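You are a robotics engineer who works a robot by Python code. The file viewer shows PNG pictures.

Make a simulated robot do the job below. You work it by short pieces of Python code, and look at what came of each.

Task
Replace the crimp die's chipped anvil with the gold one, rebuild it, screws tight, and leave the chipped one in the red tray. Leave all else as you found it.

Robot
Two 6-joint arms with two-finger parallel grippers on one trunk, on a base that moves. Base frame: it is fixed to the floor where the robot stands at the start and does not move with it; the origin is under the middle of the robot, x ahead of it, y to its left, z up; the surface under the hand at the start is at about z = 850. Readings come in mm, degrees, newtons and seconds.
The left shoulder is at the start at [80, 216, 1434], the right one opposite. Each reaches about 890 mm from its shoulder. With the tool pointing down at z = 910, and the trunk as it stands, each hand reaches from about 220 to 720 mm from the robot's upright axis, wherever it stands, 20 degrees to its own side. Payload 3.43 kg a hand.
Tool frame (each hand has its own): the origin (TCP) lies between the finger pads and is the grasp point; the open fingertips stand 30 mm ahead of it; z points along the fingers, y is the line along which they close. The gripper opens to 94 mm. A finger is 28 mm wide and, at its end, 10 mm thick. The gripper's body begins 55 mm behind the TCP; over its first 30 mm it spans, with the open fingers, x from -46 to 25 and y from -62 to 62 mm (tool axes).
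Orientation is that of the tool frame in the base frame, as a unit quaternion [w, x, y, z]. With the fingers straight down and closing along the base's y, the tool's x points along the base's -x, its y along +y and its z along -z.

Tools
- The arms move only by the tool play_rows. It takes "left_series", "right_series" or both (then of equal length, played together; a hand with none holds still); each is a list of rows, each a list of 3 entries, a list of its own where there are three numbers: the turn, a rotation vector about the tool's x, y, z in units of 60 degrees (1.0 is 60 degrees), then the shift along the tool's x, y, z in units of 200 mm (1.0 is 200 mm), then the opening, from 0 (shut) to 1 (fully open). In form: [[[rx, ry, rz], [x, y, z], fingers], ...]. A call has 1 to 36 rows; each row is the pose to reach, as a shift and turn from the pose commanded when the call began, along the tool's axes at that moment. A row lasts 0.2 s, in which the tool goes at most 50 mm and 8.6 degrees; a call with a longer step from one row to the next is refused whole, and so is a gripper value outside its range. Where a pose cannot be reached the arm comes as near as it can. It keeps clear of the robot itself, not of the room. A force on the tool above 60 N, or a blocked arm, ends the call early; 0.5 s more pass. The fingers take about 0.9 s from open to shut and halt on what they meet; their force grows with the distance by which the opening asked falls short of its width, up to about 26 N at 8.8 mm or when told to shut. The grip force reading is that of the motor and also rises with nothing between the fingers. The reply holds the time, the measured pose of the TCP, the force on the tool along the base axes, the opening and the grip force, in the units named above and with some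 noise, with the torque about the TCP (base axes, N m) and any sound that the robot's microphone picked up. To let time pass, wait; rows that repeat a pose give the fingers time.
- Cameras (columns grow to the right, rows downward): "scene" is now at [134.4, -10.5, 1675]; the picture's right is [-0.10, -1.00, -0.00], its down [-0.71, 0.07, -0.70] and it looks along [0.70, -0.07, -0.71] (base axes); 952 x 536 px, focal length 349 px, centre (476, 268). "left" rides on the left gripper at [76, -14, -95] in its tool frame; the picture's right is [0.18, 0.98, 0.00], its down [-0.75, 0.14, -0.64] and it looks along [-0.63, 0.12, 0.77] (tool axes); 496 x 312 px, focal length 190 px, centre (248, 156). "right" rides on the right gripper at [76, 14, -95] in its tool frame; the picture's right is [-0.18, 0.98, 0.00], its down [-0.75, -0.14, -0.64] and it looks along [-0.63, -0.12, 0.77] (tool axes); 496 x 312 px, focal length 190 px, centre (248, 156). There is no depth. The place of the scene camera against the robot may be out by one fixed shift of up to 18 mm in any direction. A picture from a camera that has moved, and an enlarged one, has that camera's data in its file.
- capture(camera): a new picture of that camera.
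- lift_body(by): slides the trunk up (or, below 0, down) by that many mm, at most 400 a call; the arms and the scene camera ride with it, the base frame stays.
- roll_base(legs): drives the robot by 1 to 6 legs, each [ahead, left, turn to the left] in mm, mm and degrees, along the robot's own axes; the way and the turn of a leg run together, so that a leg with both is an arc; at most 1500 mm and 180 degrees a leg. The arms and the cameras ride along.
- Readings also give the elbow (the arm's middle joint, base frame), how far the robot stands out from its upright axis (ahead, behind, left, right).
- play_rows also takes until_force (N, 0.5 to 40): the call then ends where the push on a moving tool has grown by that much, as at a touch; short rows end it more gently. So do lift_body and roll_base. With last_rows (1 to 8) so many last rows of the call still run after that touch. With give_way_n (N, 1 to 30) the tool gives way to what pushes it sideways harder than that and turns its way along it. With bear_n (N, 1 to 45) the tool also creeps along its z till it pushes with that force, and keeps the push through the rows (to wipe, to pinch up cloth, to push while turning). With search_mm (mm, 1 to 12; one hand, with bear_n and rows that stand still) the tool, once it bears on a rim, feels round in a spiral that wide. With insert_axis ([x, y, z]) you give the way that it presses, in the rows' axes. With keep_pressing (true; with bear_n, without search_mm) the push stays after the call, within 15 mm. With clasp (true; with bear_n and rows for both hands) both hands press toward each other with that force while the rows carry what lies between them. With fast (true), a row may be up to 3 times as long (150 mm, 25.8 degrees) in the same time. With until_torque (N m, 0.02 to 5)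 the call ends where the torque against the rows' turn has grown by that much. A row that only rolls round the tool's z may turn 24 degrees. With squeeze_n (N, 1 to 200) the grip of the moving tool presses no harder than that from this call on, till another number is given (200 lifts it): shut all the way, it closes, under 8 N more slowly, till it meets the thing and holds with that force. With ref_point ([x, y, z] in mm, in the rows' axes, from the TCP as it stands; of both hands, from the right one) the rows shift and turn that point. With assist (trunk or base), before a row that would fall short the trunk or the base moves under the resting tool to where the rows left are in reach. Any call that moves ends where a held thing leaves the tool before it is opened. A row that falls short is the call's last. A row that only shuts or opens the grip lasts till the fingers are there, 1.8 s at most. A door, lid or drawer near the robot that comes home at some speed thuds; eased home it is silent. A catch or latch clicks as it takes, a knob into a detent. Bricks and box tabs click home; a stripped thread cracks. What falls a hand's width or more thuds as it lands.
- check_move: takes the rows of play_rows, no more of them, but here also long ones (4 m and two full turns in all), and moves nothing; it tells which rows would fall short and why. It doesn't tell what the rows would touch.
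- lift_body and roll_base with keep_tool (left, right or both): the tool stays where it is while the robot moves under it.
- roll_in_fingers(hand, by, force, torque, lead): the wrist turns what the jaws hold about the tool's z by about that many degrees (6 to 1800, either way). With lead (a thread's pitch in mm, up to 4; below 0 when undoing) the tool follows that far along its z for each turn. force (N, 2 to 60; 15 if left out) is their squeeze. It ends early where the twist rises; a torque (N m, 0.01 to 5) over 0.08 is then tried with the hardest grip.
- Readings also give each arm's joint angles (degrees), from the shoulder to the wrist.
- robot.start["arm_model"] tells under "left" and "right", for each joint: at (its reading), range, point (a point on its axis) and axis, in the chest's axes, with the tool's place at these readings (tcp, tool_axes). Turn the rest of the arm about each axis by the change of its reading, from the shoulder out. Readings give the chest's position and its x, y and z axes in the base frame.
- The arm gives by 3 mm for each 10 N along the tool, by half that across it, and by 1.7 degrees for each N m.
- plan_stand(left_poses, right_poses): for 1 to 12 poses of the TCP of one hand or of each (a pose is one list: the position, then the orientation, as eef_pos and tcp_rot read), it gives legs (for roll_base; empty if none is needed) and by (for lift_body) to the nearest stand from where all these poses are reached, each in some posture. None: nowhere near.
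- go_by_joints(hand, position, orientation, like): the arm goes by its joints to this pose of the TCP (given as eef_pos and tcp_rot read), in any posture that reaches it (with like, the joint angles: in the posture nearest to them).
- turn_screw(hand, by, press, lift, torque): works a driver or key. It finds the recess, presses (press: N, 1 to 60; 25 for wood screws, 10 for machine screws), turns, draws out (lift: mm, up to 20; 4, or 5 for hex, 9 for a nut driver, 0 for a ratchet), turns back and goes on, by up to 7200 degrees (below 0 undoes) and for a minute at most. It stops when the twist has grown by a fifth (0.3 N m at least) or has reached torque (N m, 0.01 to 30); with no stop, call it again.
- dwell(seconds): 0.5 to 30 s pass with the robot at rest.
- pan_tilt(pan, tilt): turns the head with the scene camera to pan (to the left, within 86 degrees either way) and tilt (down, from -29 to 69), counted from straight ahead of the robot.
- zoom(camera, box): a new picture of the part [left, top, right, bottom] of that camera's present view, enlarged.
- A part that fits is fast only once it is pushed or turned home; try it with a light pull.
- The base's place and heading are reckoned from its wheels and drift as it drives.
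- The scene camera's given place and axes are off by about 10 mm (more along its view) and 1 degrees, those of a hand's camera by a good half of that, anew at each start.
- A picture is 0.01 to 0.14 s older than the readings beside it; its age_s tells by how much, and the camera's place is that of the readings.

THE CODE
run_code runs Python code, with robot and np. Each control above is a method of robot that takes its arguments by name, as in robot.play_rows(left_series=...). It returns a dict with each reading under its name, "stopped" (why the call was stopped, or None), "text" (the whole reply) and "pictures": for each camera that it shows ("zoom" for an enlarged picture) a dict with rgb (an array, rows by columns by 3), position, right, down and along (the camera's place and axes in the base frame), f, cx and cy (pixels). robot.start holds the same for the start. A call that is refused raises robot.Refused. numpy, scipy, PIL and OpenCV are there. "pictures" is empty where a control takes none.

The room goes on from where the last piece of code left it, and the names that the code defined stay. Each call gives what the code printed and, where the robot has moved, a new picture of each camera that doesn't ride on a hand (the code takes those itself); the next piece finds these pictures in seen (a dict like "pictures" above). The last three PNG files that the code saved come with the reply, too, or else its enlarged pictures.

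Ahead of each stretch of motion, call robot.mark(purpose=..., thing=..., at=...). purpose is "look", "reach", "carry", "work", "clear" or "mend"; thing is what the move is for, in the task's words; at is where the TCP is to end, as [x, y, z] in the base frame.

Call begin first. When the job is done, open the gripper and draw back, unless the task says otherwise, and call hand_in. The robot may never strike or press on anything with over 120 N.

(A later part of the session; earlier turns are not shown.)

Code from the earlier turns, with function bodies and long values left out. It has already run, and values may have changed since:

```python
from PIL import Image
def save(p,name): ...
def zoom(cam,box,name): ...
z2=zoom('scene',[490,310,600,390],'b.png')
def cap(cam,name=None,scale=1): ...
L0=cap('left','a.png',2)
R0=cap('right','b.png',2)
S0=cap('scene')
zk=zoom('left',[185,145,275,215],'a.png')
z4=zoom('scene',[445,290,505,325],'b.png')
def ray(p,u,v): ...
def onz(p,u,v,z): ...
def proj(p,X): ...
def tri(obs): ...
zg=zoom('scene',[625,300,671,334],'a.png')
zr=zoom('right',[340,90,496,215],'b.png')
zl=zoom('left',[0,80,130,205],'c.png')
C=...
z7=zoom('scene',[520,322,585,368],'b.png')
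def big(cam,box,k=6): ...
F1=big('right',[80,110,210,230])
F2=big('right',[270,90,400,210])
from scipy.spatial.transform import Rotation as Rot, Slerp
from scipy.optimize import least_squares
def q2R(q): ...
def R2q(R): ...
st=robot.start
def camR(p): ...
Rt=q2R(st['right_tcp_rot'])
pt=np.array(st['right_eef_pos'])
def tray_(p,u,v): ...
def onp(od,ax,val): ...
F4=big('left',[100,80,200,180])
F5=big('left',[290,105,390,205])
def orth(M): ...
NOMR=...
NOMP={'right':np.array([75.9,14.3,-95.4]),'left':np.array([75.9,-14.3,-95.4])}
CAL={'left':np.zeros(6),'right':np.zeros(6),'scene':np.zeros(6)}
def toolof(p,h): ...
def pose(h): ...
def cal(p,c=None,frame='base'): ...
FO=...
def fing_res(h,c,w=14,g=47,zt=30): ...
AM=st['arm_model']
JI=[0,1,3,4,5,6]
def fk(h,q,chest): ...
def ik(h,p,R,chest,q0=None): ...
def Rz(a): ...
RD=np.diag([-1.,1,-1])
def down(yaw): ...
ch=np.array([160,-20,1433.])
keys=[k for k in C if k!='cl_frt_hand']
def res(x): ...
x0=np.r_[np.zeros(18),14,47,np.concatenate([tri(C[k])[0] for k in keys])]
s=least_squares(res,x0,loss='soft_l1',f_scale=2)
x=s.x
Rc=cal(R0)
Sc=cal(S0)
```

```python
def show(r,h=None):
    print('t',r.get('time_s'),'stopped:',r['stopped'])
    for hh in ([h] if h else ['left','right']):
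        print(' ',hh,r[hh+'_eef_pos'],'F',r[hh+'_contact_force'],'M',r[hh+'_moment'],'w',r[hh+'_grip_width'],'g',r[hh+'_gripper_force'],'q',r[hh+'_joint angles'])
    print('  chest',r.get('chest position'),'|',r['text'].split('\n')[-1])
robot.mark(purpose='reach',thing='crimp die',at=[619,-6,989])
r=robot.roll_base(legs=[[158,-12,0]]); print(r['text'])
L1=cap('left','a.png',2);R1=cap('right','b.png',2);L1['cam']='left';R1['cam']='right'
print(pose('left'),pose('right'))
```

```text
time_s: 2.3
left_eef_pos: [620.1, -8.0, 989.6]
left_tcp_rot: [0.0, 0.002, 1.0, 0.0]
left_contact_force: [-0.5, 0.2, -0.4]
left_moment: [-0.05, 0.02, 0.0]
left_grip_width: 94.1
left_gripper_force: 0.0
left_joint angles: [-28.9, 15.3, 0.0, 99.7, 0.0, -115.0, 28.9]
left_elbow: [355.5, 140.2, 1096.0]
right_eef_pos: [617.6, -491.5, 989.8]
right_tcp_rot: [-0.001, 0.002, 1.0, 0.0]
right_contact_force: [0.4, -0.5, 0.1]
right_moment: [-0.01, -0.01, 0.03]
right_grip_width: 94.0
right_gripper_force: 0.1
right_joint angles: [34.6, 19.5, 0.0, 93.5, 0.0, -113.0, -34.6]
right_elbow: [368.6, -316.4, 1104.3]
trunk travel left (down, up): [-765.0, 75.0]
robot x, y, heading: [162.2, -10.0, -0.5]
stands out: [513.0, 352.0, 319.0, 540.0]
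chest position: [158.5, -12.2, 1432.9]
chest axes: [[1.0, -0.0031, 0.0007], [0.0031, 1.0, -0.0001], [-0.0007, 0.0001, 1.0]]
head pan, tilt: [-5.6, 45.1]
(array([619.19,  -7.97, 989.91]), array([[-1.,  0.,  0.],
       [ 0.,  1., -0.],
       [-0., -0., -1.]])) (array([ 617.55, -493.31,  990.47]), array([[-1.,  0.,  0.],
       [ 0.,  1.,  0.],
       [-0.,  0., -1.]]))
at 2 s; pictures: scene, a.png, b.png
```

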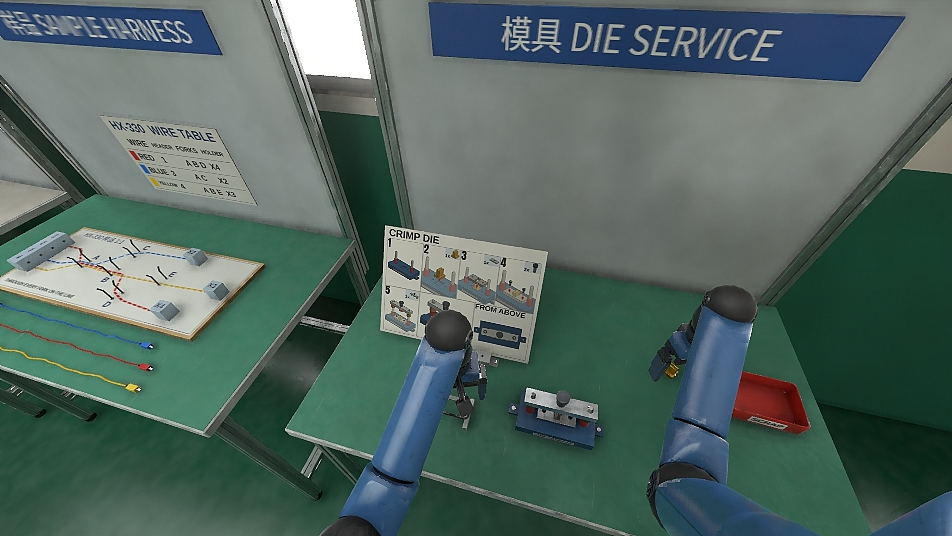

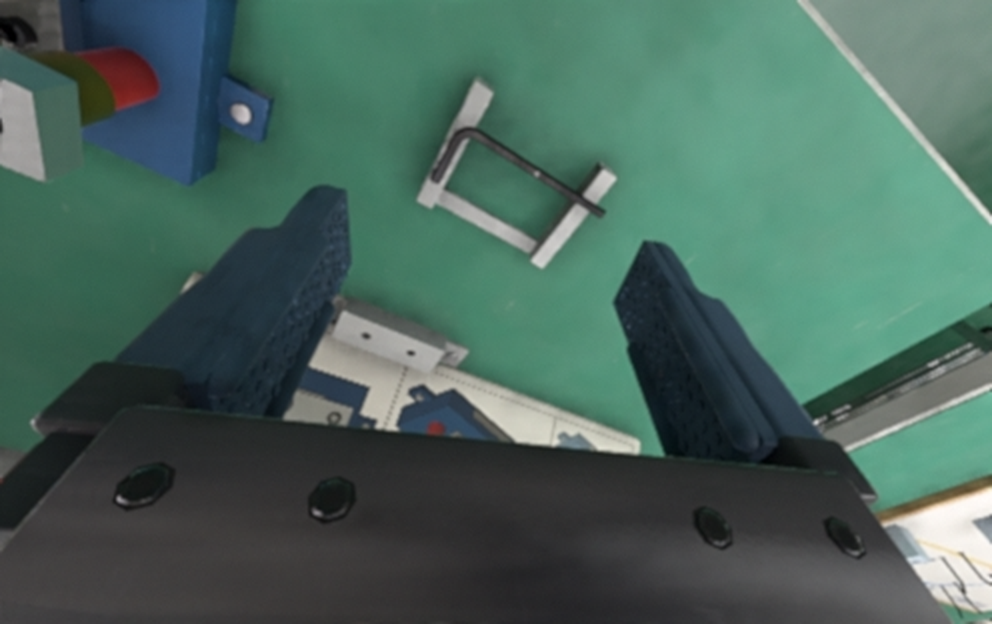

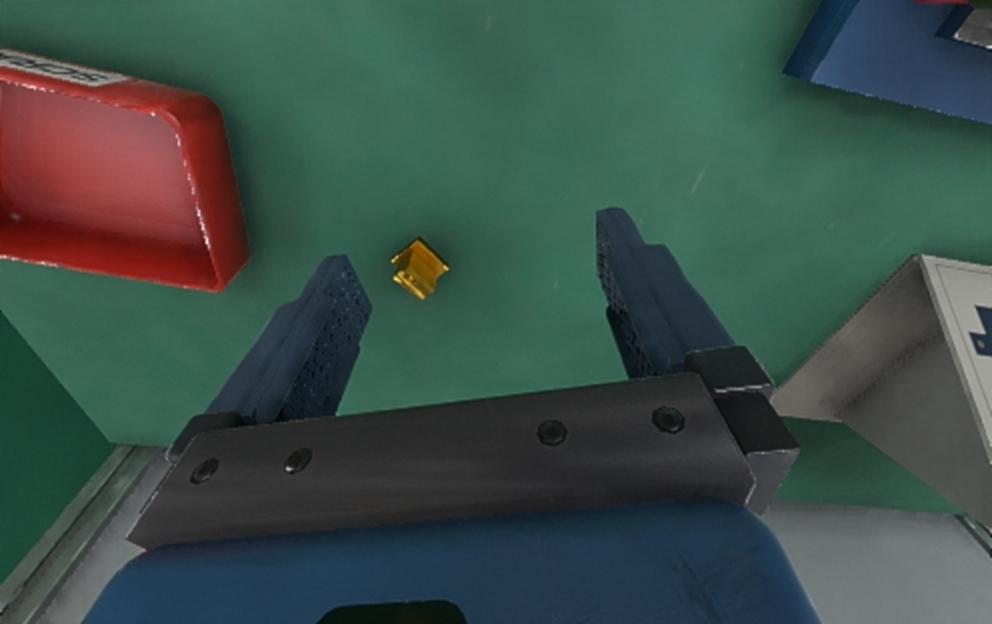

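```python
S1=big('scene',[500,378,610,456],8); save(S1,'a.png')
LB1=big('left',[0,0,150,100]); save(LB1,'b.png')
LB2=big('left',[160,30,320,195]); save(LB2,'c.png')
RB1=big('right',[185,110,235,160]); RB2=big('right',[385,0,496,70]); S1k=big('scene',[440,345,510,435],8); S1g=big('scene',[655,355,690,385],8); S1t=big('scene',[730,365,820,440],6)
```

```text
at 2 s; pictures: a.png, b.png, c.png
```

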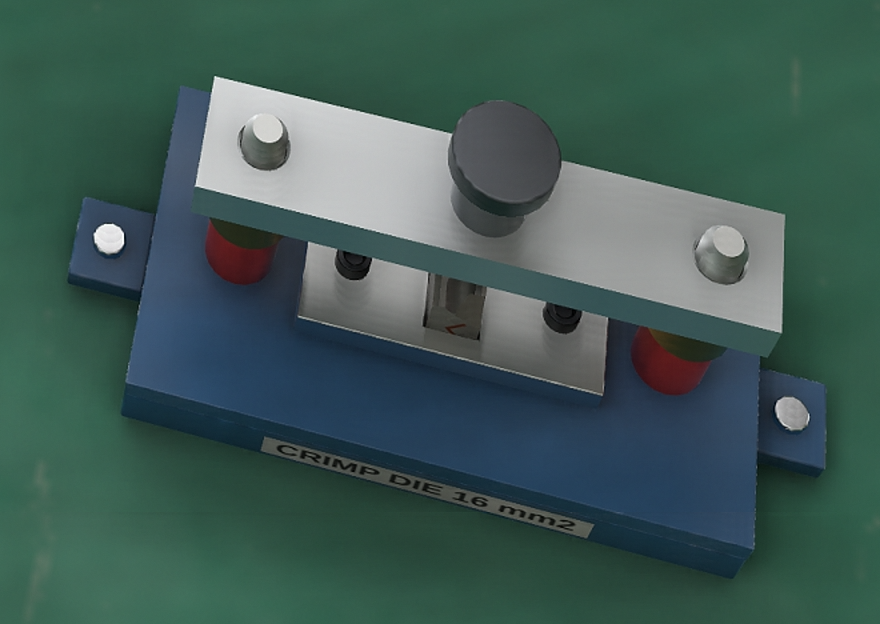

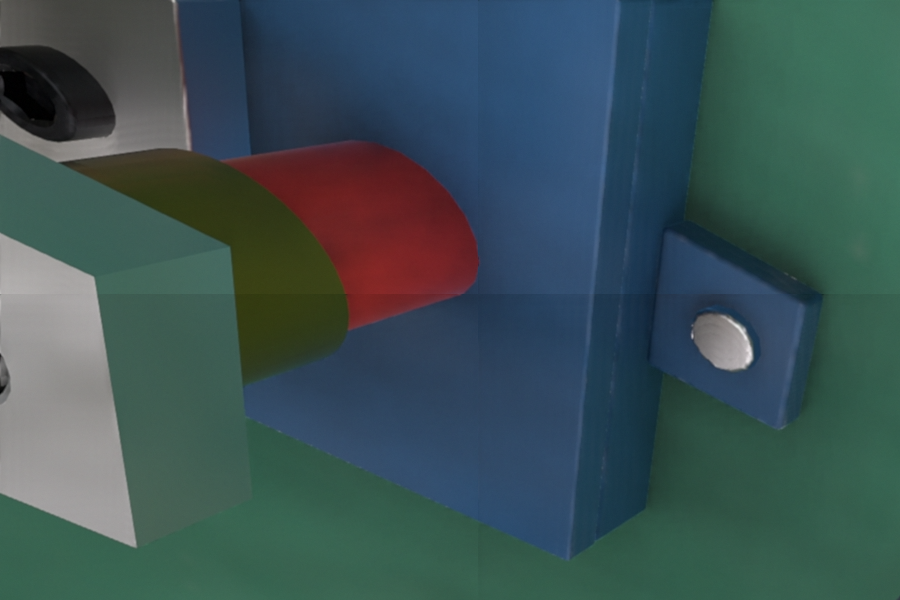

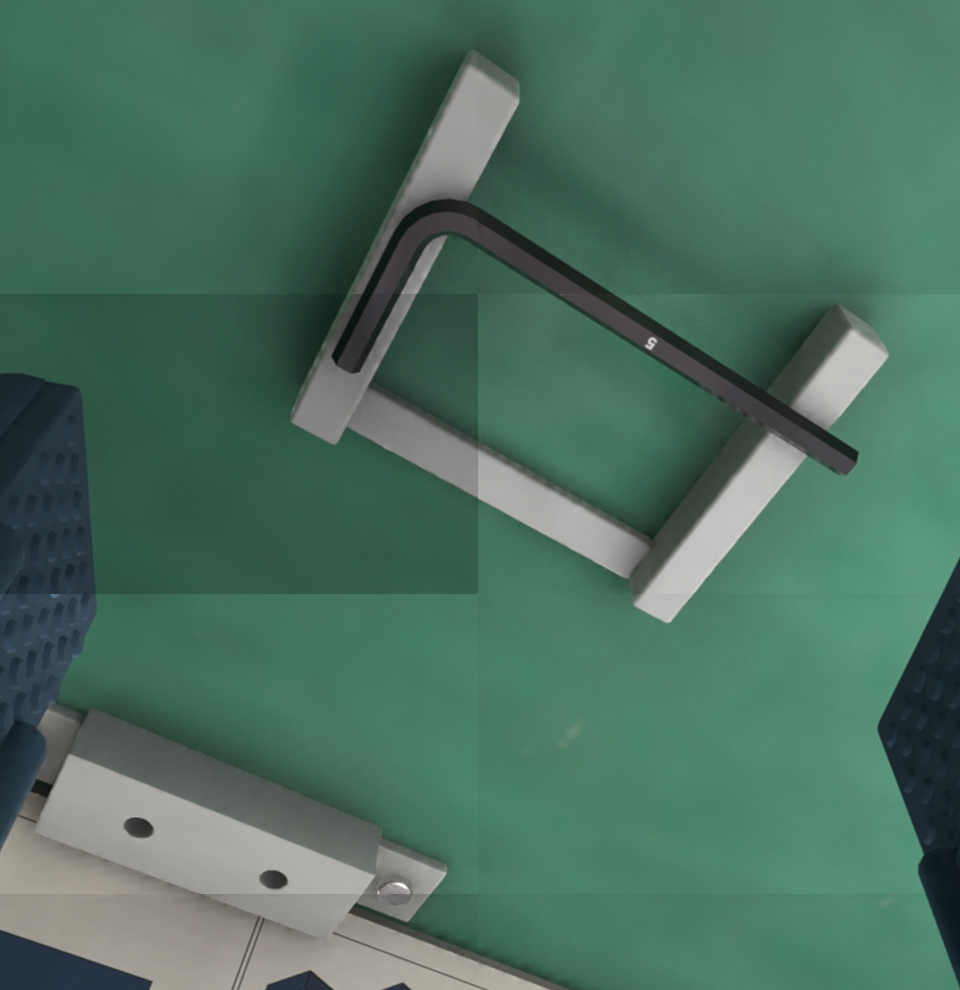

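```python
save(RB1,'a.png');save(RB2,'b.png');save(S1k,'c.png')
```

```text
at 2 s; pictures: a.png, b.png, c.png
```

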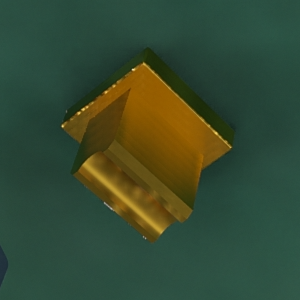

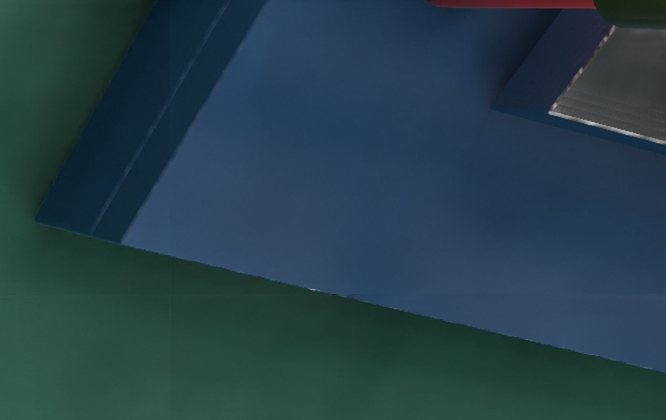

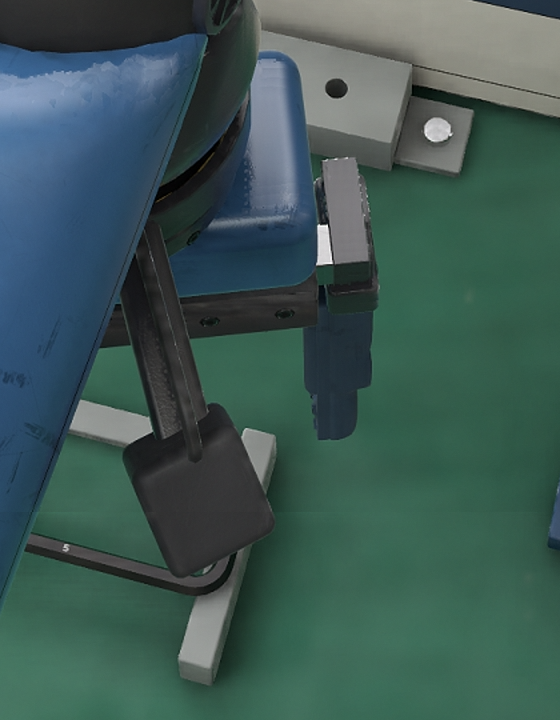

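```python
PAR=dict(cx=585,cy=-230,yaw=-21,z0=849,BL=85,BW=45,BH=24,CL=42,CW=17,CH=34,TL=74,TW=16,T0=76,T1=92,PU=60,PH=102,SU=28,SH=40,KH=122,bU=97,bH=10)
SG={'f':-1,'b':1,'l':1,'r':-1,'L':1,'R':-1}
def dloc(n,P):
    a=n.split('_')
    if a[0]=='base': return [SG[a[1][0]]*P['BW'],SG[a[1][1]]*P['BL'],P['BH'] if a[1][2]=='t' else 0]
    if a[0]=='cl': return [SG[a[1][0]]*P['CW'],SG[a[1][1]]*P['CL'],P['CH'] if a[1][2]=='t' else P['BH']]
    if a[0]=='top': return [SG[a[1][0]]*P['TW'],SG[a[1][1]]*P['TL'],P['T1'] if a[1][2]=='t' else P['T0']]
    if a[0]=='post': return [0,SG[a[1]]*P['PU'],P['PH']]
    if a[0]=='scr': return [0,SG[a[1]]*P['SU'],P['SH']]
    if a[0]=='hole': return [0,SG[a[1]]*P['SU'],P['CH']]
    if a[0]=='thr': return [0,SG[a[1]]*P['SU'],P['BH']]
    if a[0]=='bolt': return [0,SG[a[1]]*P['bU'],P['bH']]
    if a[0]=='knob': return [0,0,P['KH']]
    return None
def D(v,u,z,P=None):
    P=P or PAR; c,s=np.cos(np.radians(P['yaw'])),np.sin(np.radians(P['yaw']))
    return np.array([P['cx']+c*v-s*u,P['cy']+s*v+c*u,P['z0']+z])
def toD(X): return Rz(PAR['yaw']).T@(np.array(X)-D(0,0,0))
OBS=[]
def add(p,view,old,sig,**pts): OBS.append((p,view,old,sig,pts))
add(z2,'S0',1,1.2,base_flb=(239,378),base_flt=(242,346),base_frb=(685,483),base_frt=(698,453),base_blt=(286,155),bolt_L=(232,259),bolt_R=(731,373),cl_flt=(368,298),cl_frt=(589,349),top_flt=(292,188),top_blt=(307,119),top_frt=(715,281),top_brt=(720,207),top_flb=(290,211),top_frb=(708,304),post_L=(344,147),post_R=(677,218),scr_L=(409,258),scr_R=(562,292),knob=(515,150))
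add(S1,'S1',0,1.2,base_flb=(122,413),base_flt=(126,381),base_frb=(735,578),base_frt=(753,548),base_blt=(182,87),bolt_L=(109,238),bolt_R=(792,413),cl_flt=(298,315),cl_frt=(604,394),top_flt=(196,185),top_blt=(215,76),top_frt=(781,333),top_brt=(785,214),top_flb=(194,212),top_frb=(767,357),post_L=(267,128),post_R=(730,243),knob=(507,151))
add(LB1,'L1',0,2,top_flt=(95,276),top_blt=(136,547),top_flb=(230,247),top_blb=(252,497),base_blt=(569,559),base_blb=(647,508),bolt_L=(722,341),scr_L=(25,92))
add(RB2,'R1',0,2,base_brb=(34,220),base_brt=(121,243),cl_brt=(550,113),cl_brb=(493,107))
add(zr,'R0',1,1,base_frb=(230.5,22),base_frt=(258.5,41.5),bolt_R=(169,101),cl_frt=(309.5,111.5),cl_flt=(446.5,135),top_frt=(333.5,182),top_brt=(279,233.5),post_R=(354.5,230.5),stR=(444.5,286),stbR=(394.5,269))
add(zl,'L0',1,1,cl_frt=(1,111),scr_R=(29,158.5),scr_L=(172.5,205))
add(zk,'L0',1,1.5,k5=(269,170),ra=(92,189),rb=(297,263),rc=(394,165),ktip=(380,210),kshort=(117,177))
add(LB2,'L1',0,1.5,k5=(651,343),ra=(290,421),rb=(668,623),rc=(888,354),ktip=(852,468),kshort=(346,369),stR=(138,827),stL=(273,879),stbL=(395,893))
add(S1k,'S1',0,1.2,k5=(66,548),ra=(277,435),stR=(336,88),stbR=(437,129))
add(z4,'S0',1,2,stR=(567,272),stL=(386,234),stbL=(221,236),stbR=(740,343))
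add(zg,'S0',1,2,g1=(361,291),g2=(499,402),g3=(597,332),g4=(439,208),g5=(553,299),g6=(602,262))
add(RB1,'R1',0,1.5,g1=(231,148),g2=(144,62),g3=(62,125),g4=(183,222),g5=(104,152),g6=(73,175))
FREE={};VC={};FW=[14,47.3];ODO=np.zeros(3)
def BA(verbose=True):
    global ODO
    views=sorted({o[1] for o in OBS}); pk=list(PAR)
    fr=sorted({n for o in OBS for n in o[4] if dloc(n,PAR) is None})
    for n in fr:
        if n not in FREE: FREE[n]=tri([(cal(o[0]),*o[4][n]) for o in OBS if n in o[4]])[0]
    x0=np.r_[CAL['left'],CAL['right'],CAL['scene'],FW,ODO,[PAR[k] for k in pk],np.concatenate([VC.get(v,np.zeros(6)) for v in views]),np.concatenate([FREE[n] for n in fr])]
    def un(x):
        i=23;P=dict(zip(pk,x[i:i+len(pk)]));i+=len(pk);V=dict(zip(views,x[i:i+6*len(views)].reshape(-1,6)));i+=6*len(views)
        return {'left':x[0:6],'right':x[6:12],'scene':x[12:18]},x[18:20],x[20:23],P,V,dict(zip(fr,x[i:].reshape(-1,3)))
    def res(x,det=False):
        c,(w,g),od,P,V,Fp=un(x)
        r=[fing_res(h,c[h],w,g)/1.5 for h in FO]+[x[0:3]/8,x[3:6]/0.5,x[6:9]/8,x[9:12]/0.5,x[12:15]/12,x[15:18]/1,[(w-13.8)/0.4,(g-47.3)/0.6],od/[3,3,0.4]]
        r+=[V[v]/[.5,.5,.5,.1,.1,.1] for v in views]; Ro=Rz(od[2])
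        for p,v,old,sig,pts in OBS:
            X=np.array([Fp[n] if n in Fp else D(*dloc(n,P),P) for n in pts])
            if old: X=X@Ro.T+[od[0],od[1],0]
            e=proj(cal(p,c[p['cam']]+V[v]),X)-np.array(list(pts.values()))
            if det:
                for n,ee in zip(pts,e):
                    if np.abs(ee).max()>2.5*sig: print('  big',v,n,ee)
            r.append(e.ravel()/sig)
        return np.concatenate(r)
    s=least_squares(res,x0,loss='soft_l1',f_scale=2,max_nfev=25)
    c,fw,od,P,V,Fp=un(s.x);CAL.update(c);FW[:]=fw;ODO=od;PAR.update(P);VC.update(V);FREE.update(Fp)
    if verbose:
        res(s.x,True);print(c,fw,od);print({k:round(float(v),2) for k,v in P.items()})
        for v in V: print(v,V[v])
BA()
for n in FREE: print(n,FREE[n],toD(FREE[n]))
```

```text
{'left': array([-9.27,  2.58, 14.68, -0.06, -0.56,  0.03]), 'right': array([ 1.85,  8.16, -1.5 , -0.36,  0.18, -0.01]), 'scene': array([-0.68,  5.59, -5.68,  0.11, -0.29,  0.63])} [13.66 47.46] [-0.67 -0.18 -0.04]
{'cx': 588.42, 'cy': -228.83, 'yaw': -21.13, 'z0': 849.18, 'BL': 85.16, 'BW': 44.69, 'BH': 24.02, 'CL': 41.88, 'CW': 18.33, 'CH': 33.52, 'TL': 76.23, 'TW': 16.0, 'T0': 76.27, 'T1': 92.23, 'PU': 60.46, 'PH': 102.0, 'SU': 28.92, 'SH': 39.85, 'KH': 121.87, 'bU': 97.5, 'bH': 10.15}
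L0 [ 0.19  0.02 -0.19  0.03  0.    0.01]
L1 [-0.05 -0.02  0.19 -0.05  0.01 -0.  ]
R0 [-0.36 -0.06 -0.38 -0.05 -0.07  0.09]
R1 [ 0.2   0.05  0.39 -0.    0.04 -0.04]
S0 [-0.03  0.14 -0.06 -0.02  0.    0.02]
S1 [ 0.03 -0.13  0.05  0.02 -0.01 -0.01]
g1 [ 680.82 -531.45  858.29] [ 195.28 -248.96    9.11]
g2 [ 653.22 -543.65  860.91] [ 173.94 -270.29   11.73]
g3 [ 664.42 -566.58  862.89] [ 192.66 -287.65   13.71]
g4 [ 687.16 -543.31  874.72] [ 205.47 -257.74   25.54]
g5 [ 667.02 -555.98  872.09] [ 191.26 -276.82   22.91]
g6 [ 664.53 -559.48  884.67] [ 190.2  -280.98   35.49]
k5 [623.7   15.91 867.05] [-55.32 240.99  17.87]
kshort [638.62 -37.69 866.3 ] [-22.08 196.38  17.12]
ktip [641.08  60.77 864.94] [-55.28 289.11  15.76]
ra [652.96 -47.98 861.38] [ -4.99 191.95  12.2 ]
rb [684.8   35.78 861.55] [ -5.49 281.56  12.37]
rc [620.04  60.97 860.39] [-74.98 281.71  11.21]
stL [778.05 -45.69 865.86] [110.86 239.19  16.68]
stR [764.63 -79.35 866.38] [110.47 202.95  17.2 ]
stbL [790.93 -13.77 853.76] [111.37 273.61   4.58]
stbR [ 752.59 -111.26  855.05] [110.75 168.85   5.87]
at 2 s; pictures: none, as the robot has not moved
```

```python
CMD={'left':[np.array([619.5,-8.0,989.6]),down(-0.1),94.],'right':[np.array([617.6,-492.4,989.8]),down(-0.1),94.]}
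LAST={'r':r}
def ang(Ra,Rb): return np.degrees(np.linalg.norm(Rot.from_matrix(Ra.T@Rb).as_rotvec()))
def dense(h,wps,blend=25):
    p0,R0_,g0=CMD[h]; P=[np.array(p0)];Rs=[R0_];G=[g0]
    for w in wps:
        P.append(np.array(w[0],float)); Rs.append(w[1] if len(w)>1 and w[1] is not None else Rs[-1]); G.append(w[2] if len(w)>2 and w[2] is not None else G[-1])
    L=[max(np.linalg.norm(P[i+1]-P[i]),ang(Rs[i],Rs[i+1])*50/8.6,1e-3) for i in range(len(P)-1)]
    S=np.r_[0,np.cumsum(L)]; Q=[Rot.from_matrix(x).as_quat() for x in Rs]
    n=2001;s=np.linspace(0,S[-1],n)
    q=Slerp(S,Rot.from_quat(Q))(s).as_quat()
    for i in range(1,n):
        if q[i]@q[i-1]<0:q[i]*=-1
    X=np.c_[np.stack([np.interp(s,S,[p[k] for p in P]) for k in range(3)],1),q,np.interp(s,S,G)]
    Y=X.copy()
    for i in range(1,len(P)-1):
        b=min(blend,L[i-1]*0.45,L[i]*0.45); i0,i1,i2=[int(round(v/S[-1]*(n-1))) for v in (S[i]-b,S[i],S[i]+b)]
        t=np.linspace(0,1,i2-i0+1)[:,None]; Y[i0:i2+1]=(1-t)**2*X[i0]+2*t*(1-t)*X[i1]+t*t*X[i2]
    return s,Y
def prof(n,ramp=3):
    v=np.array([min(1,(i+1)/(ramp+1),(n-i)/(ramp+1)) for i in range(n)]); return np.cumsum(v)/v.sum(),v.max()/v.sum()
def nrows(L,v):
    n=1
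    while prof(n)[1]*L>v: n+=1
    return n
def sample(s,Y,n):
    u=prof(n)[0]*s[-1]; Z=np.stack([np.interp(u,s,Y[:,k]) for k in range(8)],1)
    return [(z[:3],Rot.from_quat(z[3:7]).as_matrix(),z[7]) for z in Z]
def torows(h,poses):
    p0,R0_,_=CMD[h]
    return [[(np.degrees(Rot.from_matrix(R0_.T@R).as_rotvec())/60).tolist(),(R0_.T@(p-p0)/200).tolist(),float(np.clip(g/94,0,1))] for p,R,g in poses]
def plan(left=None,right=None,v=42,blend=25):
    W={h:w for h,w in (('left',left),('right',right)) if w}
    Dn={h:dense(h,w,blend) for h,w in W.items()}; n=max(nrows(d[0][-1],v) for d in Dn.values())
    return {h:sample(*Dn[h],n) for h in W}
def meas(h,r=None):
    r=r or LAST['r']; p,R=pose(h); p2=np.array(r[h+'_eef_pos']);R2=q2R(r[h+'_tcp_rot'])
    return (p+p2)/2,orth(R+R2)
def play(PS,quiet=False,**kw):
    n=len(next(iter(PS.values())))
    for i in range(0,n,36):
        r=robot.play_rows(**{h+'_series':torows(h,ps[i:i+36]) for h,ps in PS.items()},**kw); LAST['r']=r
        for h,ps in PS.items():
            e=ps[i:i+36][-1]; CMD[h]=[np.array(e[0]),e[1],e[2]]
            if r['stopped']: CMD[h][:2]=meas(h,r)
        if r['stopped']: break
    if not quiet or r['stopped']:
        show(r,next(iter(PS)) if len(PS)==1 else None)
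        for h in PS:
            p,R=pose(h); print('  ',h,'cmd',CMD[h][0],'eef-cmd',np.array(r[h+'_eef_pos'])-CMD[h][0],np.degrees(Rot.from_matrix(q2R(r[h+'_tcp_rot'])@CMD[h][1].T).as_rotvec()),'cam-cmd',p-CMD[h][0],np.degrees(Rot.from_matrix(R@CMD[h][1].T).as_rotvec()))
        ex=[l for l in r['text'].split('\n') if not l.startswith(('time_s','left_','right_','trunk','robot x','stands','chest','head'))]
        if ex: print('  extra:',ex)
    return r
def go(left=None,right=None,v=42,blend=25,**kw): return play(plan(left,right,v,blend),**kw)
def check(left=None,right=None,v=42,blend=25):
    PS=plan(left,right,v,blend); n=len(next(iter(PS.values()))); k=int(np.ceil(n/36))
    r=robot.check_move(**{h+'_series':torows(h,ps[::-1][::k][::-1]) for h,ps in PS.items()}); print(n,'rows:',r['text']); return r
def grip(h,g,n=1,**kw): return play({h:[(CMD[h][0],CMD[h][1],g)]*n},**kw)
YAW=PAR['yaw']; RU=down(YAW+90)
wp=[(D(-10,110,166),down(35),75),(D(0,0,163),RU,56)]
check(left=wp)
robot.mark(purpose='reach',thing="crimp die's top plate",at=D(0,0,108).tolist())
r=go(left=wp)
LB3=big('left',[150,0,330,215],5);save(LB3,'a.png')
```

```text
13 rows: every row is in reach
t 5.5 stopped: None
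  left [588.5, -229.3, 1012.4] F [0.5, 0.2, -0.4] M [0.0, -0.03, -0.02] w 55.9 g 0.1 q [-51.0, 35.7, 0.0, 71.1, 0.0, -107.2, 119.7]
  chest [159.9, -13.0, 1433.0] | head pan, tilt: [-5.6, 45.2]
   left cmd [ 588.42 -228.83 1012.18] eef-cmd [ 0.08 -0.47  0.22] [ 0.19  0.13 -0.22] cam-cmd [ 0.67 -0.45  1.07] [ 0.38  0.21 -0.23]
  extra: ["left joints allow a turn about the tool's z of: [290.0, -50.0]"]
at 6 s; pictures: scene, a.png
```

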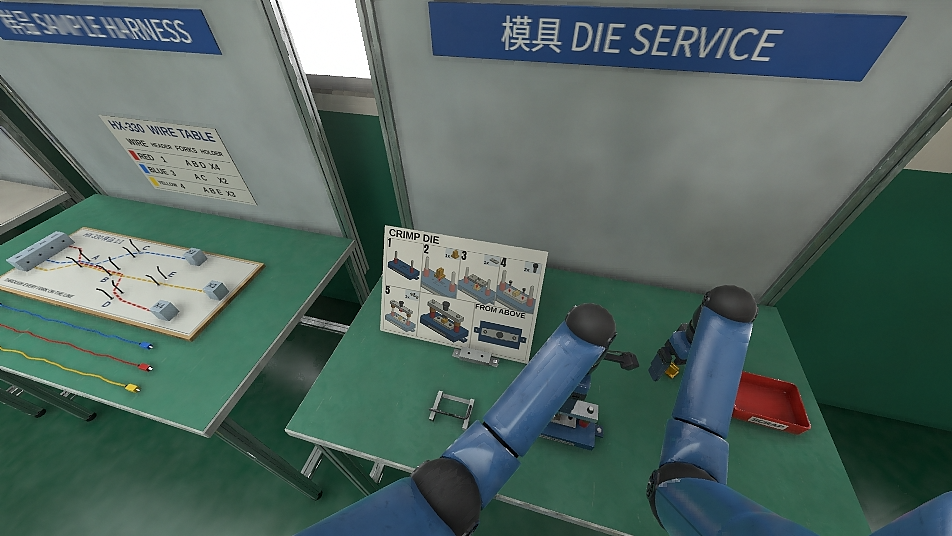

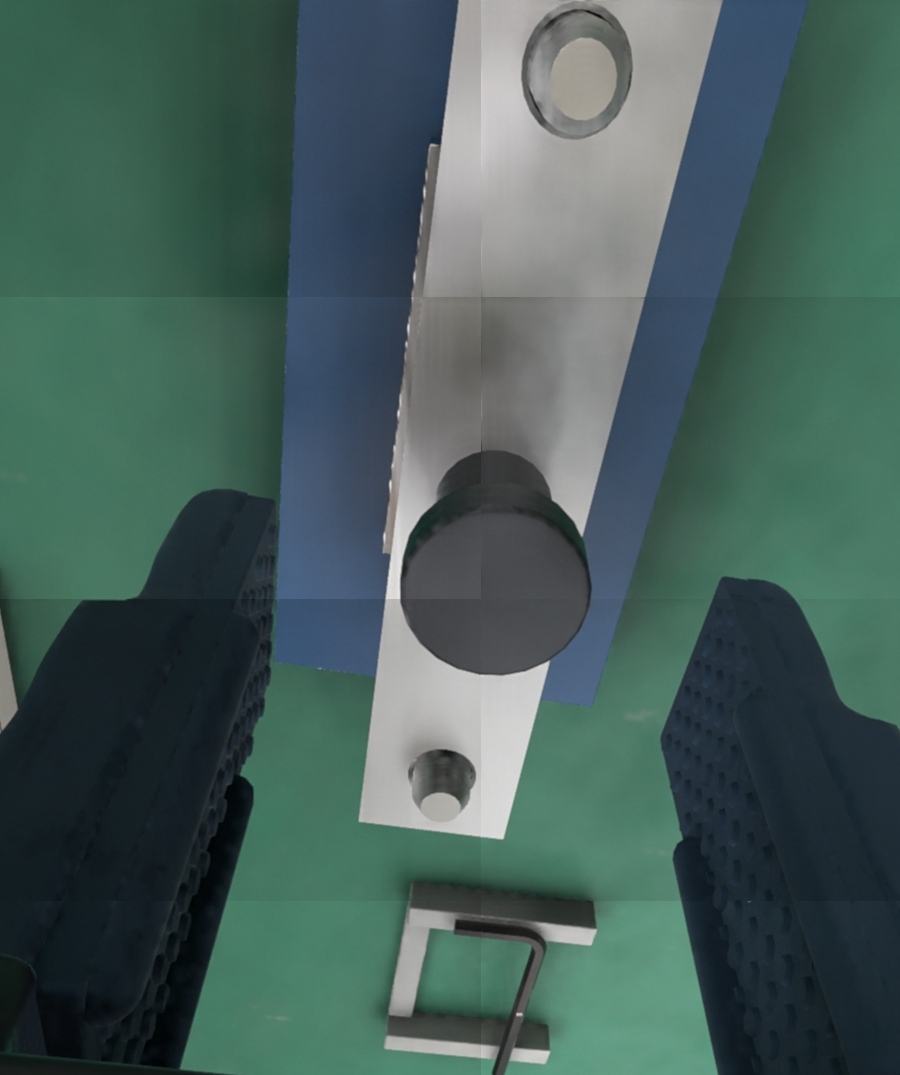

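```python
for h in FO: FO[h]=[o if len(o)==6 else o+(94.,) for o in FO[h]]
FO['left']+=[(LB3,276,499,1,-1,55.9),(LB3,722,576,1,1,55.9),(LB3,660,740,-1,1,55.9)]
def fing_res(h,c,w=14,g=47,zt=30):
    return np.concatenate([proj(cal(p,c,'tool'),[sx*w,sy*(g-47+op/2),zt])-[u,v] for p,u,v,sx,sy,op in FO[h]])
add(LB3,'L2',0,1.5,top_blt=(359,821),top_flt=(504,839),post_L=(440,807),post_R=(584,79),knob=(496,590),base_blt=(275,660),base_flt=(596,706),cl_brt=(429,145),cl_blt=(383,552),k5=(520,1015))
OBS[:]=[o for o in OBS if 'g1' not in o[4]]
BA()
t,R=pose('left'); pc=cal(LB3,CAL['left']+VC['L2'])
def intool(p,view,X):
    a=cal(p,CAL[p['cam']]+VC[view]); b=cal(p,None,'tool')
    return camR(b)@camR(a).T@(np.array(X)-a['position'])+b['position']
for n in ('post_L','post_R','knob'): print(n,intool(LB3,'L2',D(*dloc(n,PAR))))
S2k=big('scene',[420,340,510,435],8); save(S2k,'a.png')
```

```text
big L2 base_flt [-4.59  0.28]
{'left': array([-8.9 ,  2.17, 13.53, -0.18, -0.41,  0.01]), 'right': array([ 2.55,  8.46, -2.84, -0.33,  0.22, -0.01]), 'scene': array([ 0.93,  4.34, -4.71, -0.01, -0.39,  0.66])} [13.78 47.92] [-0.76  0.15 -0.08]
{'cx': 587.7, 'cy': -228.35, 'yaw': -21.07, 'z0': 849.94, 'BL': 84.95, 'BW': 44.76, 'BH': 24.05, 'CL': 41.76, 'CW': 18.6, 'CH': 33.89, 'TL': 76.08, 'TW': 15.98, 'T0': 76.43, 'T1': 92.42, 'PU': 60.21, 'PH': 102.23, 'SU': 28.82, 'SH': 39.94, 'KH': 121.15, 'bU': 97.27, 'bH': 10.06}
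L0 [ 0.16  0.02 -0.4   0.05 -0.02  0.01]
L1 [ 0.05  0.05  0.28 -0.05 -0.01 -0.03]
L2 [ 0.13 -0.08  0.36 -0.03  0.09  0.05]
R0 [-0.28 -0.01 -0.4  -0.06 -0.05  0.05]
R1 [ 0.07  0.08  0.14  0.02  0.01 -0.02]
S0 [ 0.02  0.09 -0.03 -0.01  0.01  0.03]
S1 [-0.02 -0.09  0.03  0.01 -0.01 -0.02]
post_L [-60.6    1.69  60.84]
post_R [59.82  0.97 60.44]
knob [-0.45  1.45 41.72]
at 6 s; pictures: a.png
```

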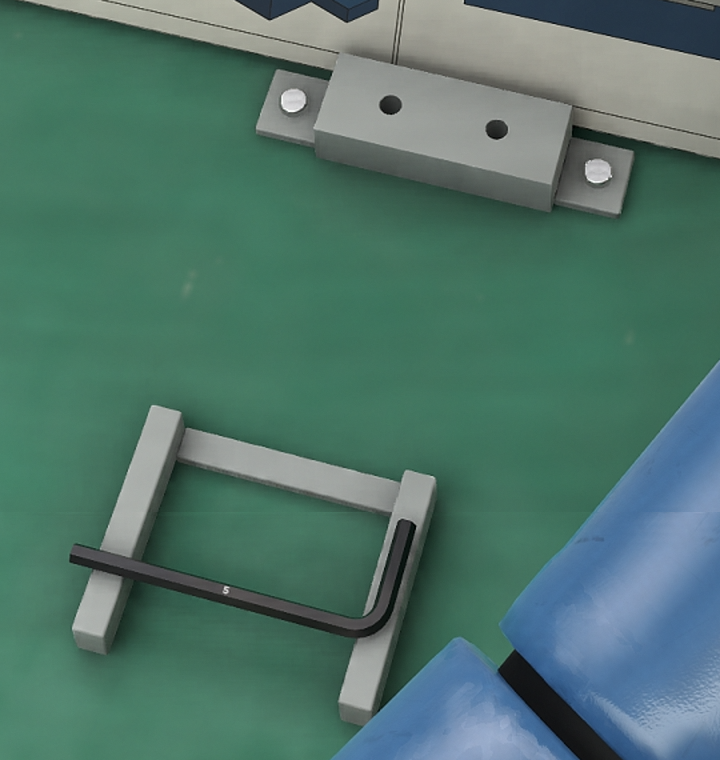

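```python
add(S2k,'S2',0,1.2,stL=(390,104),stR=(497,129),stbL=(293,99),stbR=(598,170),k5=(226,590),ra=(437,476),rb=(152,404),rc=(72,631))
def rel(h,d=(0,0,0),w=(0,0,0),yaw=0,g=None):
    p,R,g0=CMD[h]; return (p+R@np.array(d,float)+np.array(w,float),Rz(yaw)@R,g0 if g is None else g)
w=rel('left',(-0.4,1.1,54.5),yaw=0.3,g=46)
r=go(left=[w],v=25)
if not r['stopped']: r=grip('left',0)
TOP_HOME=[CMD['left'][0].copy(),CMD['left'][1].copy()]; TOP_HOME_M=pose('left')
LB4=big('left',[150,0,330,215],4);save(LB4,'a.png')
```

```text
t 7.3 stopped: None
  left [589.6, -226.9, 956.7] F [-0.4, -0.3, -1.0] M [-0.04, 0.0, 0.01] w 45.0 g 0.1 q [-50.8, 34.2, 0.0, 63.8, 0.0, -98.2, 119.9]
  chest [160.0, -13.2, 1433.0] | head pan, tilt: [-5.6, 45.2]
   left cmd [ 587.54 -228.06  957.68] eef-cmd [ 2.06  1.16 -0.98] [ 0.09  0.07 -0.2 ] cam-cmd [1.6  0.02 0.22] [ 0.18  0.16 -0.21]
  extra: ["left joints allow a turn about the tool's z of: [290.0, -50.0]"]
t 7.8 stopped: None
  left [588.7, -227.0, 958.1] F [-1.5, 0.5, 0.6] M [0.06, -0.05, -0.05] w 31.7 g 26.0 q [-50.8, 34.2, 0.0, 63.8, 0.0, -98.3, 119.9]
  chest [159.5, -12.9, 1433.0] | head pan, tilt: [-5.6, 45.2]
   left cmd [ 587.54 -228.06  957.68] eef-cmd [1.16 1.06 0.42] [ 0.09  0.07 -0.2 ] cam-cmd [1.26 0.75 0.34] [ 0.2   0.2  -0.23]
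  extra: ["left joints allow a turn about the tool's z of: [290.0, -50.0]"]
at 8 s; pictures: scene, a.png
```

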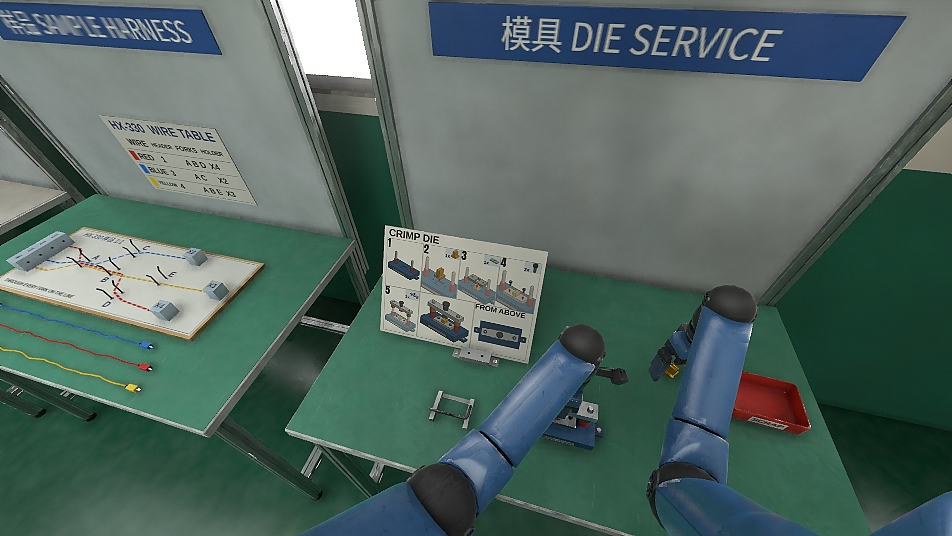

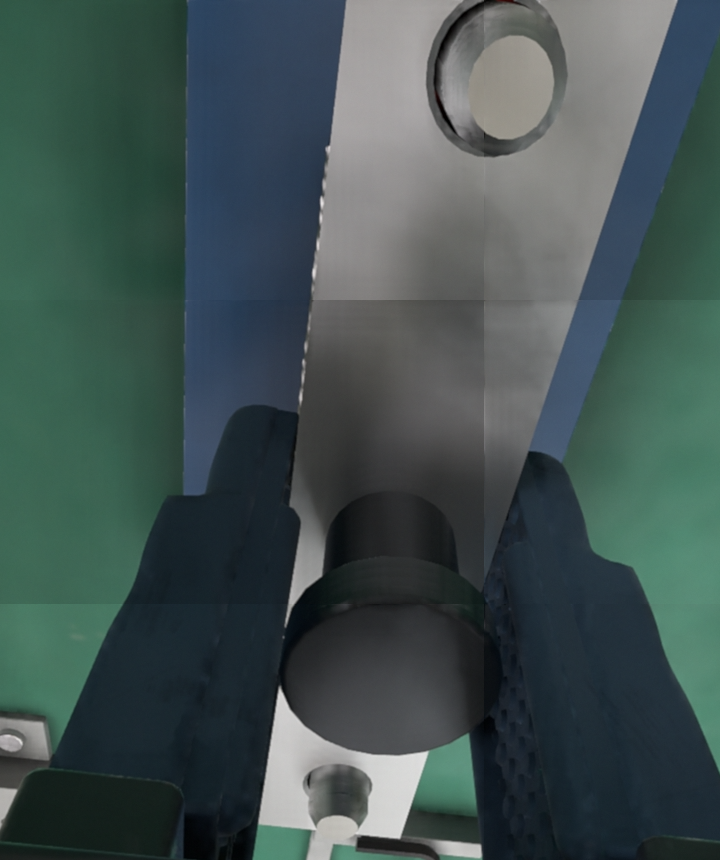

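```python
TOP_SET=D(-25,425,55)
robot.mark(purpose='carry',thing="crimp die's top plate",at=TOP_SET.tolist())
r=go(left=[rel('left',w=(0,0,64))],v=10,until_force=25)
LB5=big('left',[150,0,330,215],4);save(LB5,'a.png')
S3=big('scene',[540,370,620,456],8); save(S3,'b.png'); print(TOP_SET)
```

```text
t 11.3 stopped: None
  left [588.9, -226.6, 1020.6] F [0.1, -0.2, -4.3] M [0.02, -0.02, 0.01] w 31.7 g 25.9 q [-50.9, 35.5, 0.0, 73.1, 0.1, -108.9, 120.0]
  chest [160.4, -13.4, 1433.0] | head pan, tilt: [-5.6, 45.2]
   left cmd [ 587.54 -228.06 1021.68] eef-cmd [ 1.36  1.46 -1.08] [ 0.12  0.22 -0.2 ] cam-cmd [ 0.93  0.89 -1.36] [ 0.21  0.23 -0.17]
  extra: ["left joints allow a turn about the tool's z of: [290.0, -50.0]"]
[717.17 177.22 904.94]
at 11 s; pictures: scene, a.png, b.png
```

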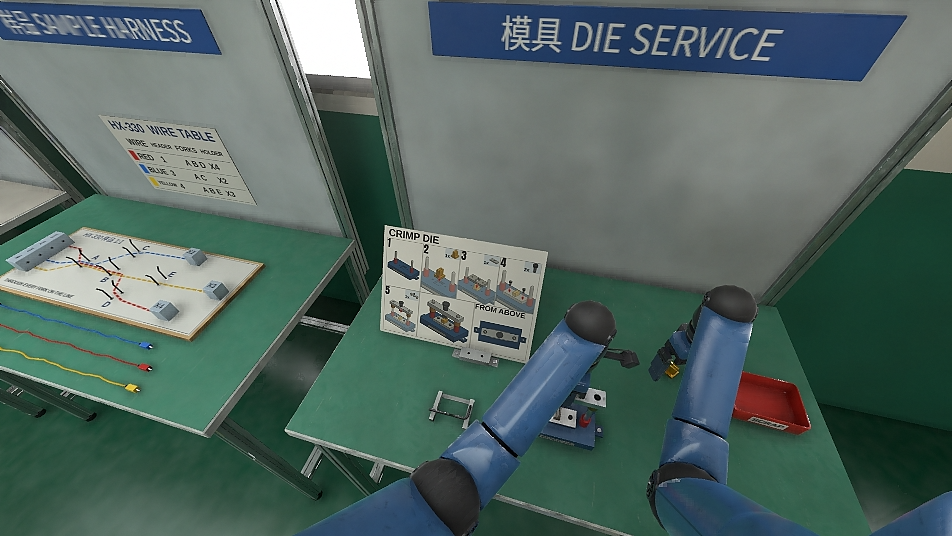

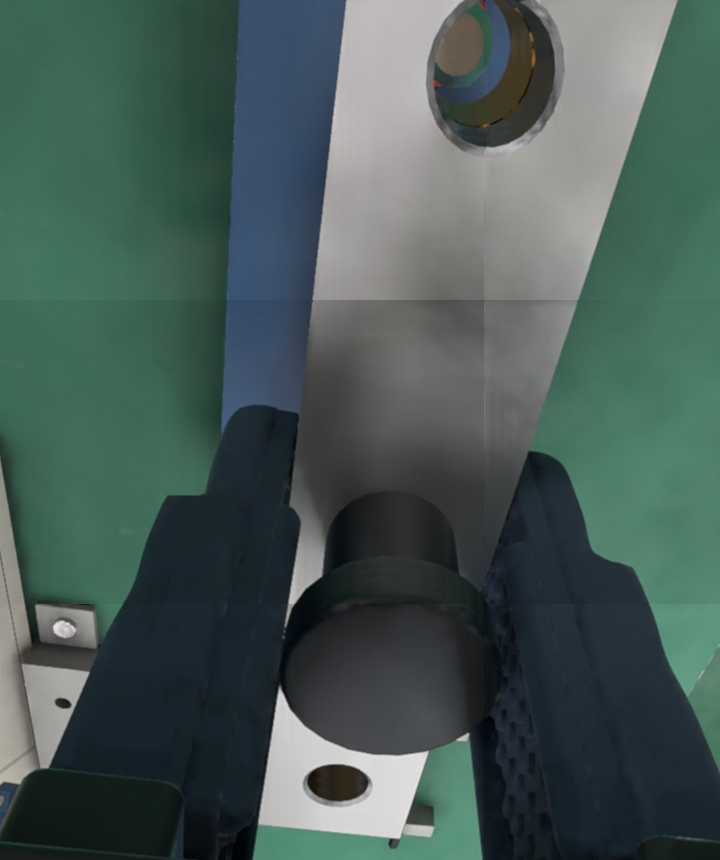

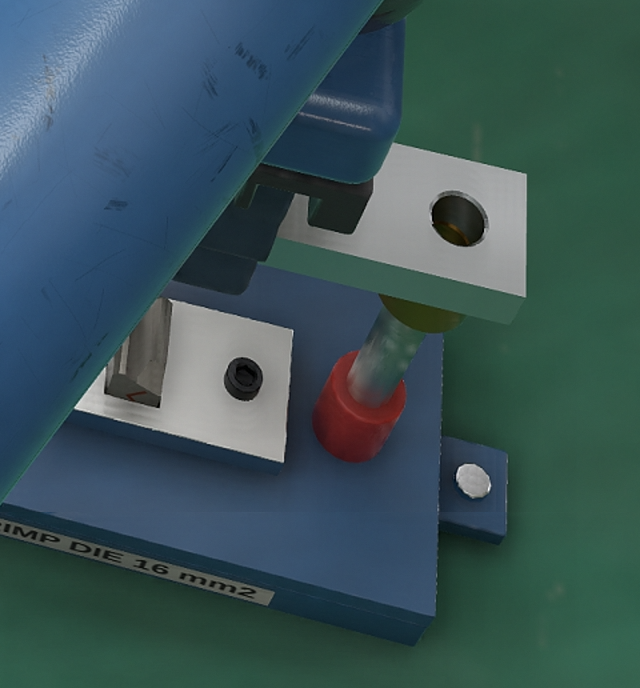

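```python
TOP_ABOVE_M=pose('left'); TOP_ABOVE=[CMD['left'][0].copy(),CMD['left'][1].copy()]
Sc=cal(S3)
for z in (48,52,56): print(z,proj(Sc,D(-10,-60,z)),proj(Sc,D(10,-60,z)))
wl=[(D(-15,170,172),),(D(-25,425,120),),(D(-25,425,66),)]
wr=[(D(50,0,137),RU,30)]
rr=check(left=wl,right=wr)
if 'every row' in rr['text']:
    r=go(left=wl,right=wr,blend=40)
RB3=big('right',[140,0,400,200],4);save(RB3,'a.png')
LB6=big('left',[150,0,330,215],3);save(LB6,'b.png')
```

```text
48 [363.53 426.29] [366.93 354.59]
52 [366.63 420.54] [369.99 348.68]
56 [369.75 414.74] [373.07 342.72]
15 rows: left hand would fall short: row 5, 6, 7, 8 (row 5: joint 5 at its end (1 is at the shoulder); short by 28.0 mm and 0.0 degrees; another posture of the arm reaches the last pose; with assist the robot looks for a place from which the rows are in reach)
right hand would fall short: row 7, 8, 9, 10, 11, 12, 13, 14, 15 (row 7: joint 5 at its end (1 is at the shoulder); short by 21.0 mm and 6.0 degrees; no clear posture reaches the last pose from here; it does with the base 0.0 mm ahead and 200.0 to the left; with assist the robot looks for a place from which the rows are in reach)
at 11 s; pictures: scene, a.png, b.png
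```

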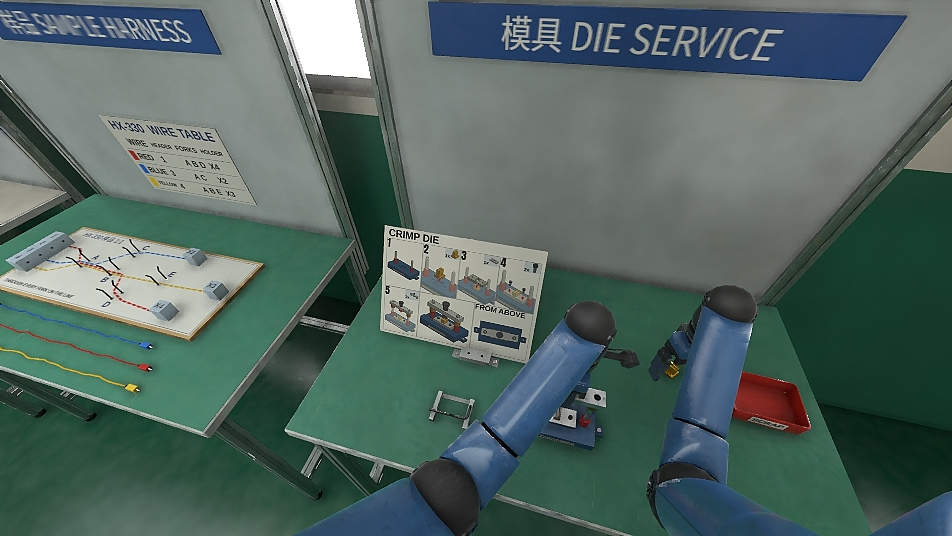

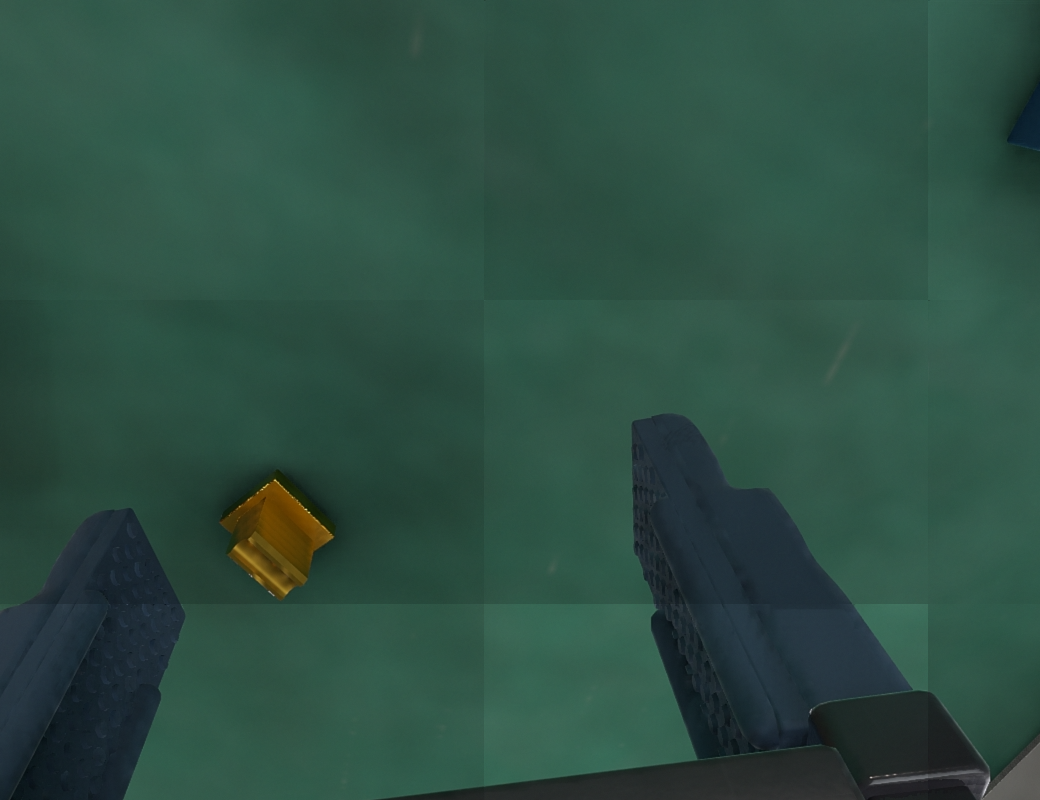

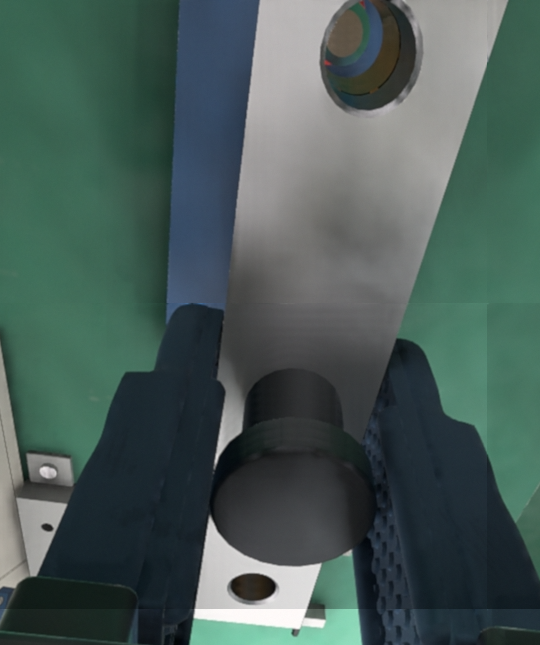

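```python
CH=np.array([159.5,-13,1433.])
for j2 in (-5,0,5,10,15,20,25,30,35,40,45,50):
    p,_,pts=fk('left',[0,j2,115-j2,0,-115,0],CH); print(j2,round(p[0]-pts[0][0]),round(p[2]))
wl=[(D(32,25,170),),(D(20,170,140),),(D(-25,425,100),),(D(-25,425,63),)]
wr=[(D(70,-110,125),down(50),50),(D(60,0,115),RU,30)]
rr=check(left=wl,right=wr,blend=40)
PS=plan(wl,wr,blend=40)
for a,b in zip(PS['left'],PS['right']): print(toD(a[0]),toD(b[0]))
```

```text
-5 309 965
0 341 966
5 372 971
10 403 978
15 433 988
20 462 1001
25 490 1016
30 517 1034
35 542 1053
40 565 1075
45 586 1099
50 605 1124
15 rows: every row is in reach
[  7.8    6.41 171.31] [ 121.31 -232.03  139.43]
[ 23.13  19.13 170.29] [ 118.27 -224.8   138.58]
[ 30.36  44.83 165.9 ] [ 113.71 -213.95  137.3 ]
[ 27.07  84.55 157.68] [ 107.64 -199.5   135.59]
[ 23.78 124.27 149.46] [ 101.56 -185.04  133.88]
[ 19.84 163.96 141.6 ] [  95.48 -170.59  132.17]
[ 14.05 203.6  134.74] [  89.4  -156.13  130.46]
[  7.08 243.2  128.52] [  83.32 -141.67  128.75]
[  0.09 282.8  122.31] [  77.24 -127.22  127.04]
[ -6.9  322.41 116.09] [  71.81 -108.84  125.05]
[-13.88 362.01 109.88] [ 67.65 -82.54 122.52]
[-20.87 401.61 103.67] [ 64.53 -49.86 119.53]
[-24.72 423.43  92.2 ] [ 62.27 -24.93 117.27]
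[-25.   425.    73.17] [ 60.76  -8.31 115.76]
[-25. 425.  63.] [ 60.   0. 115.]
at 11 s; pictures: scene
```

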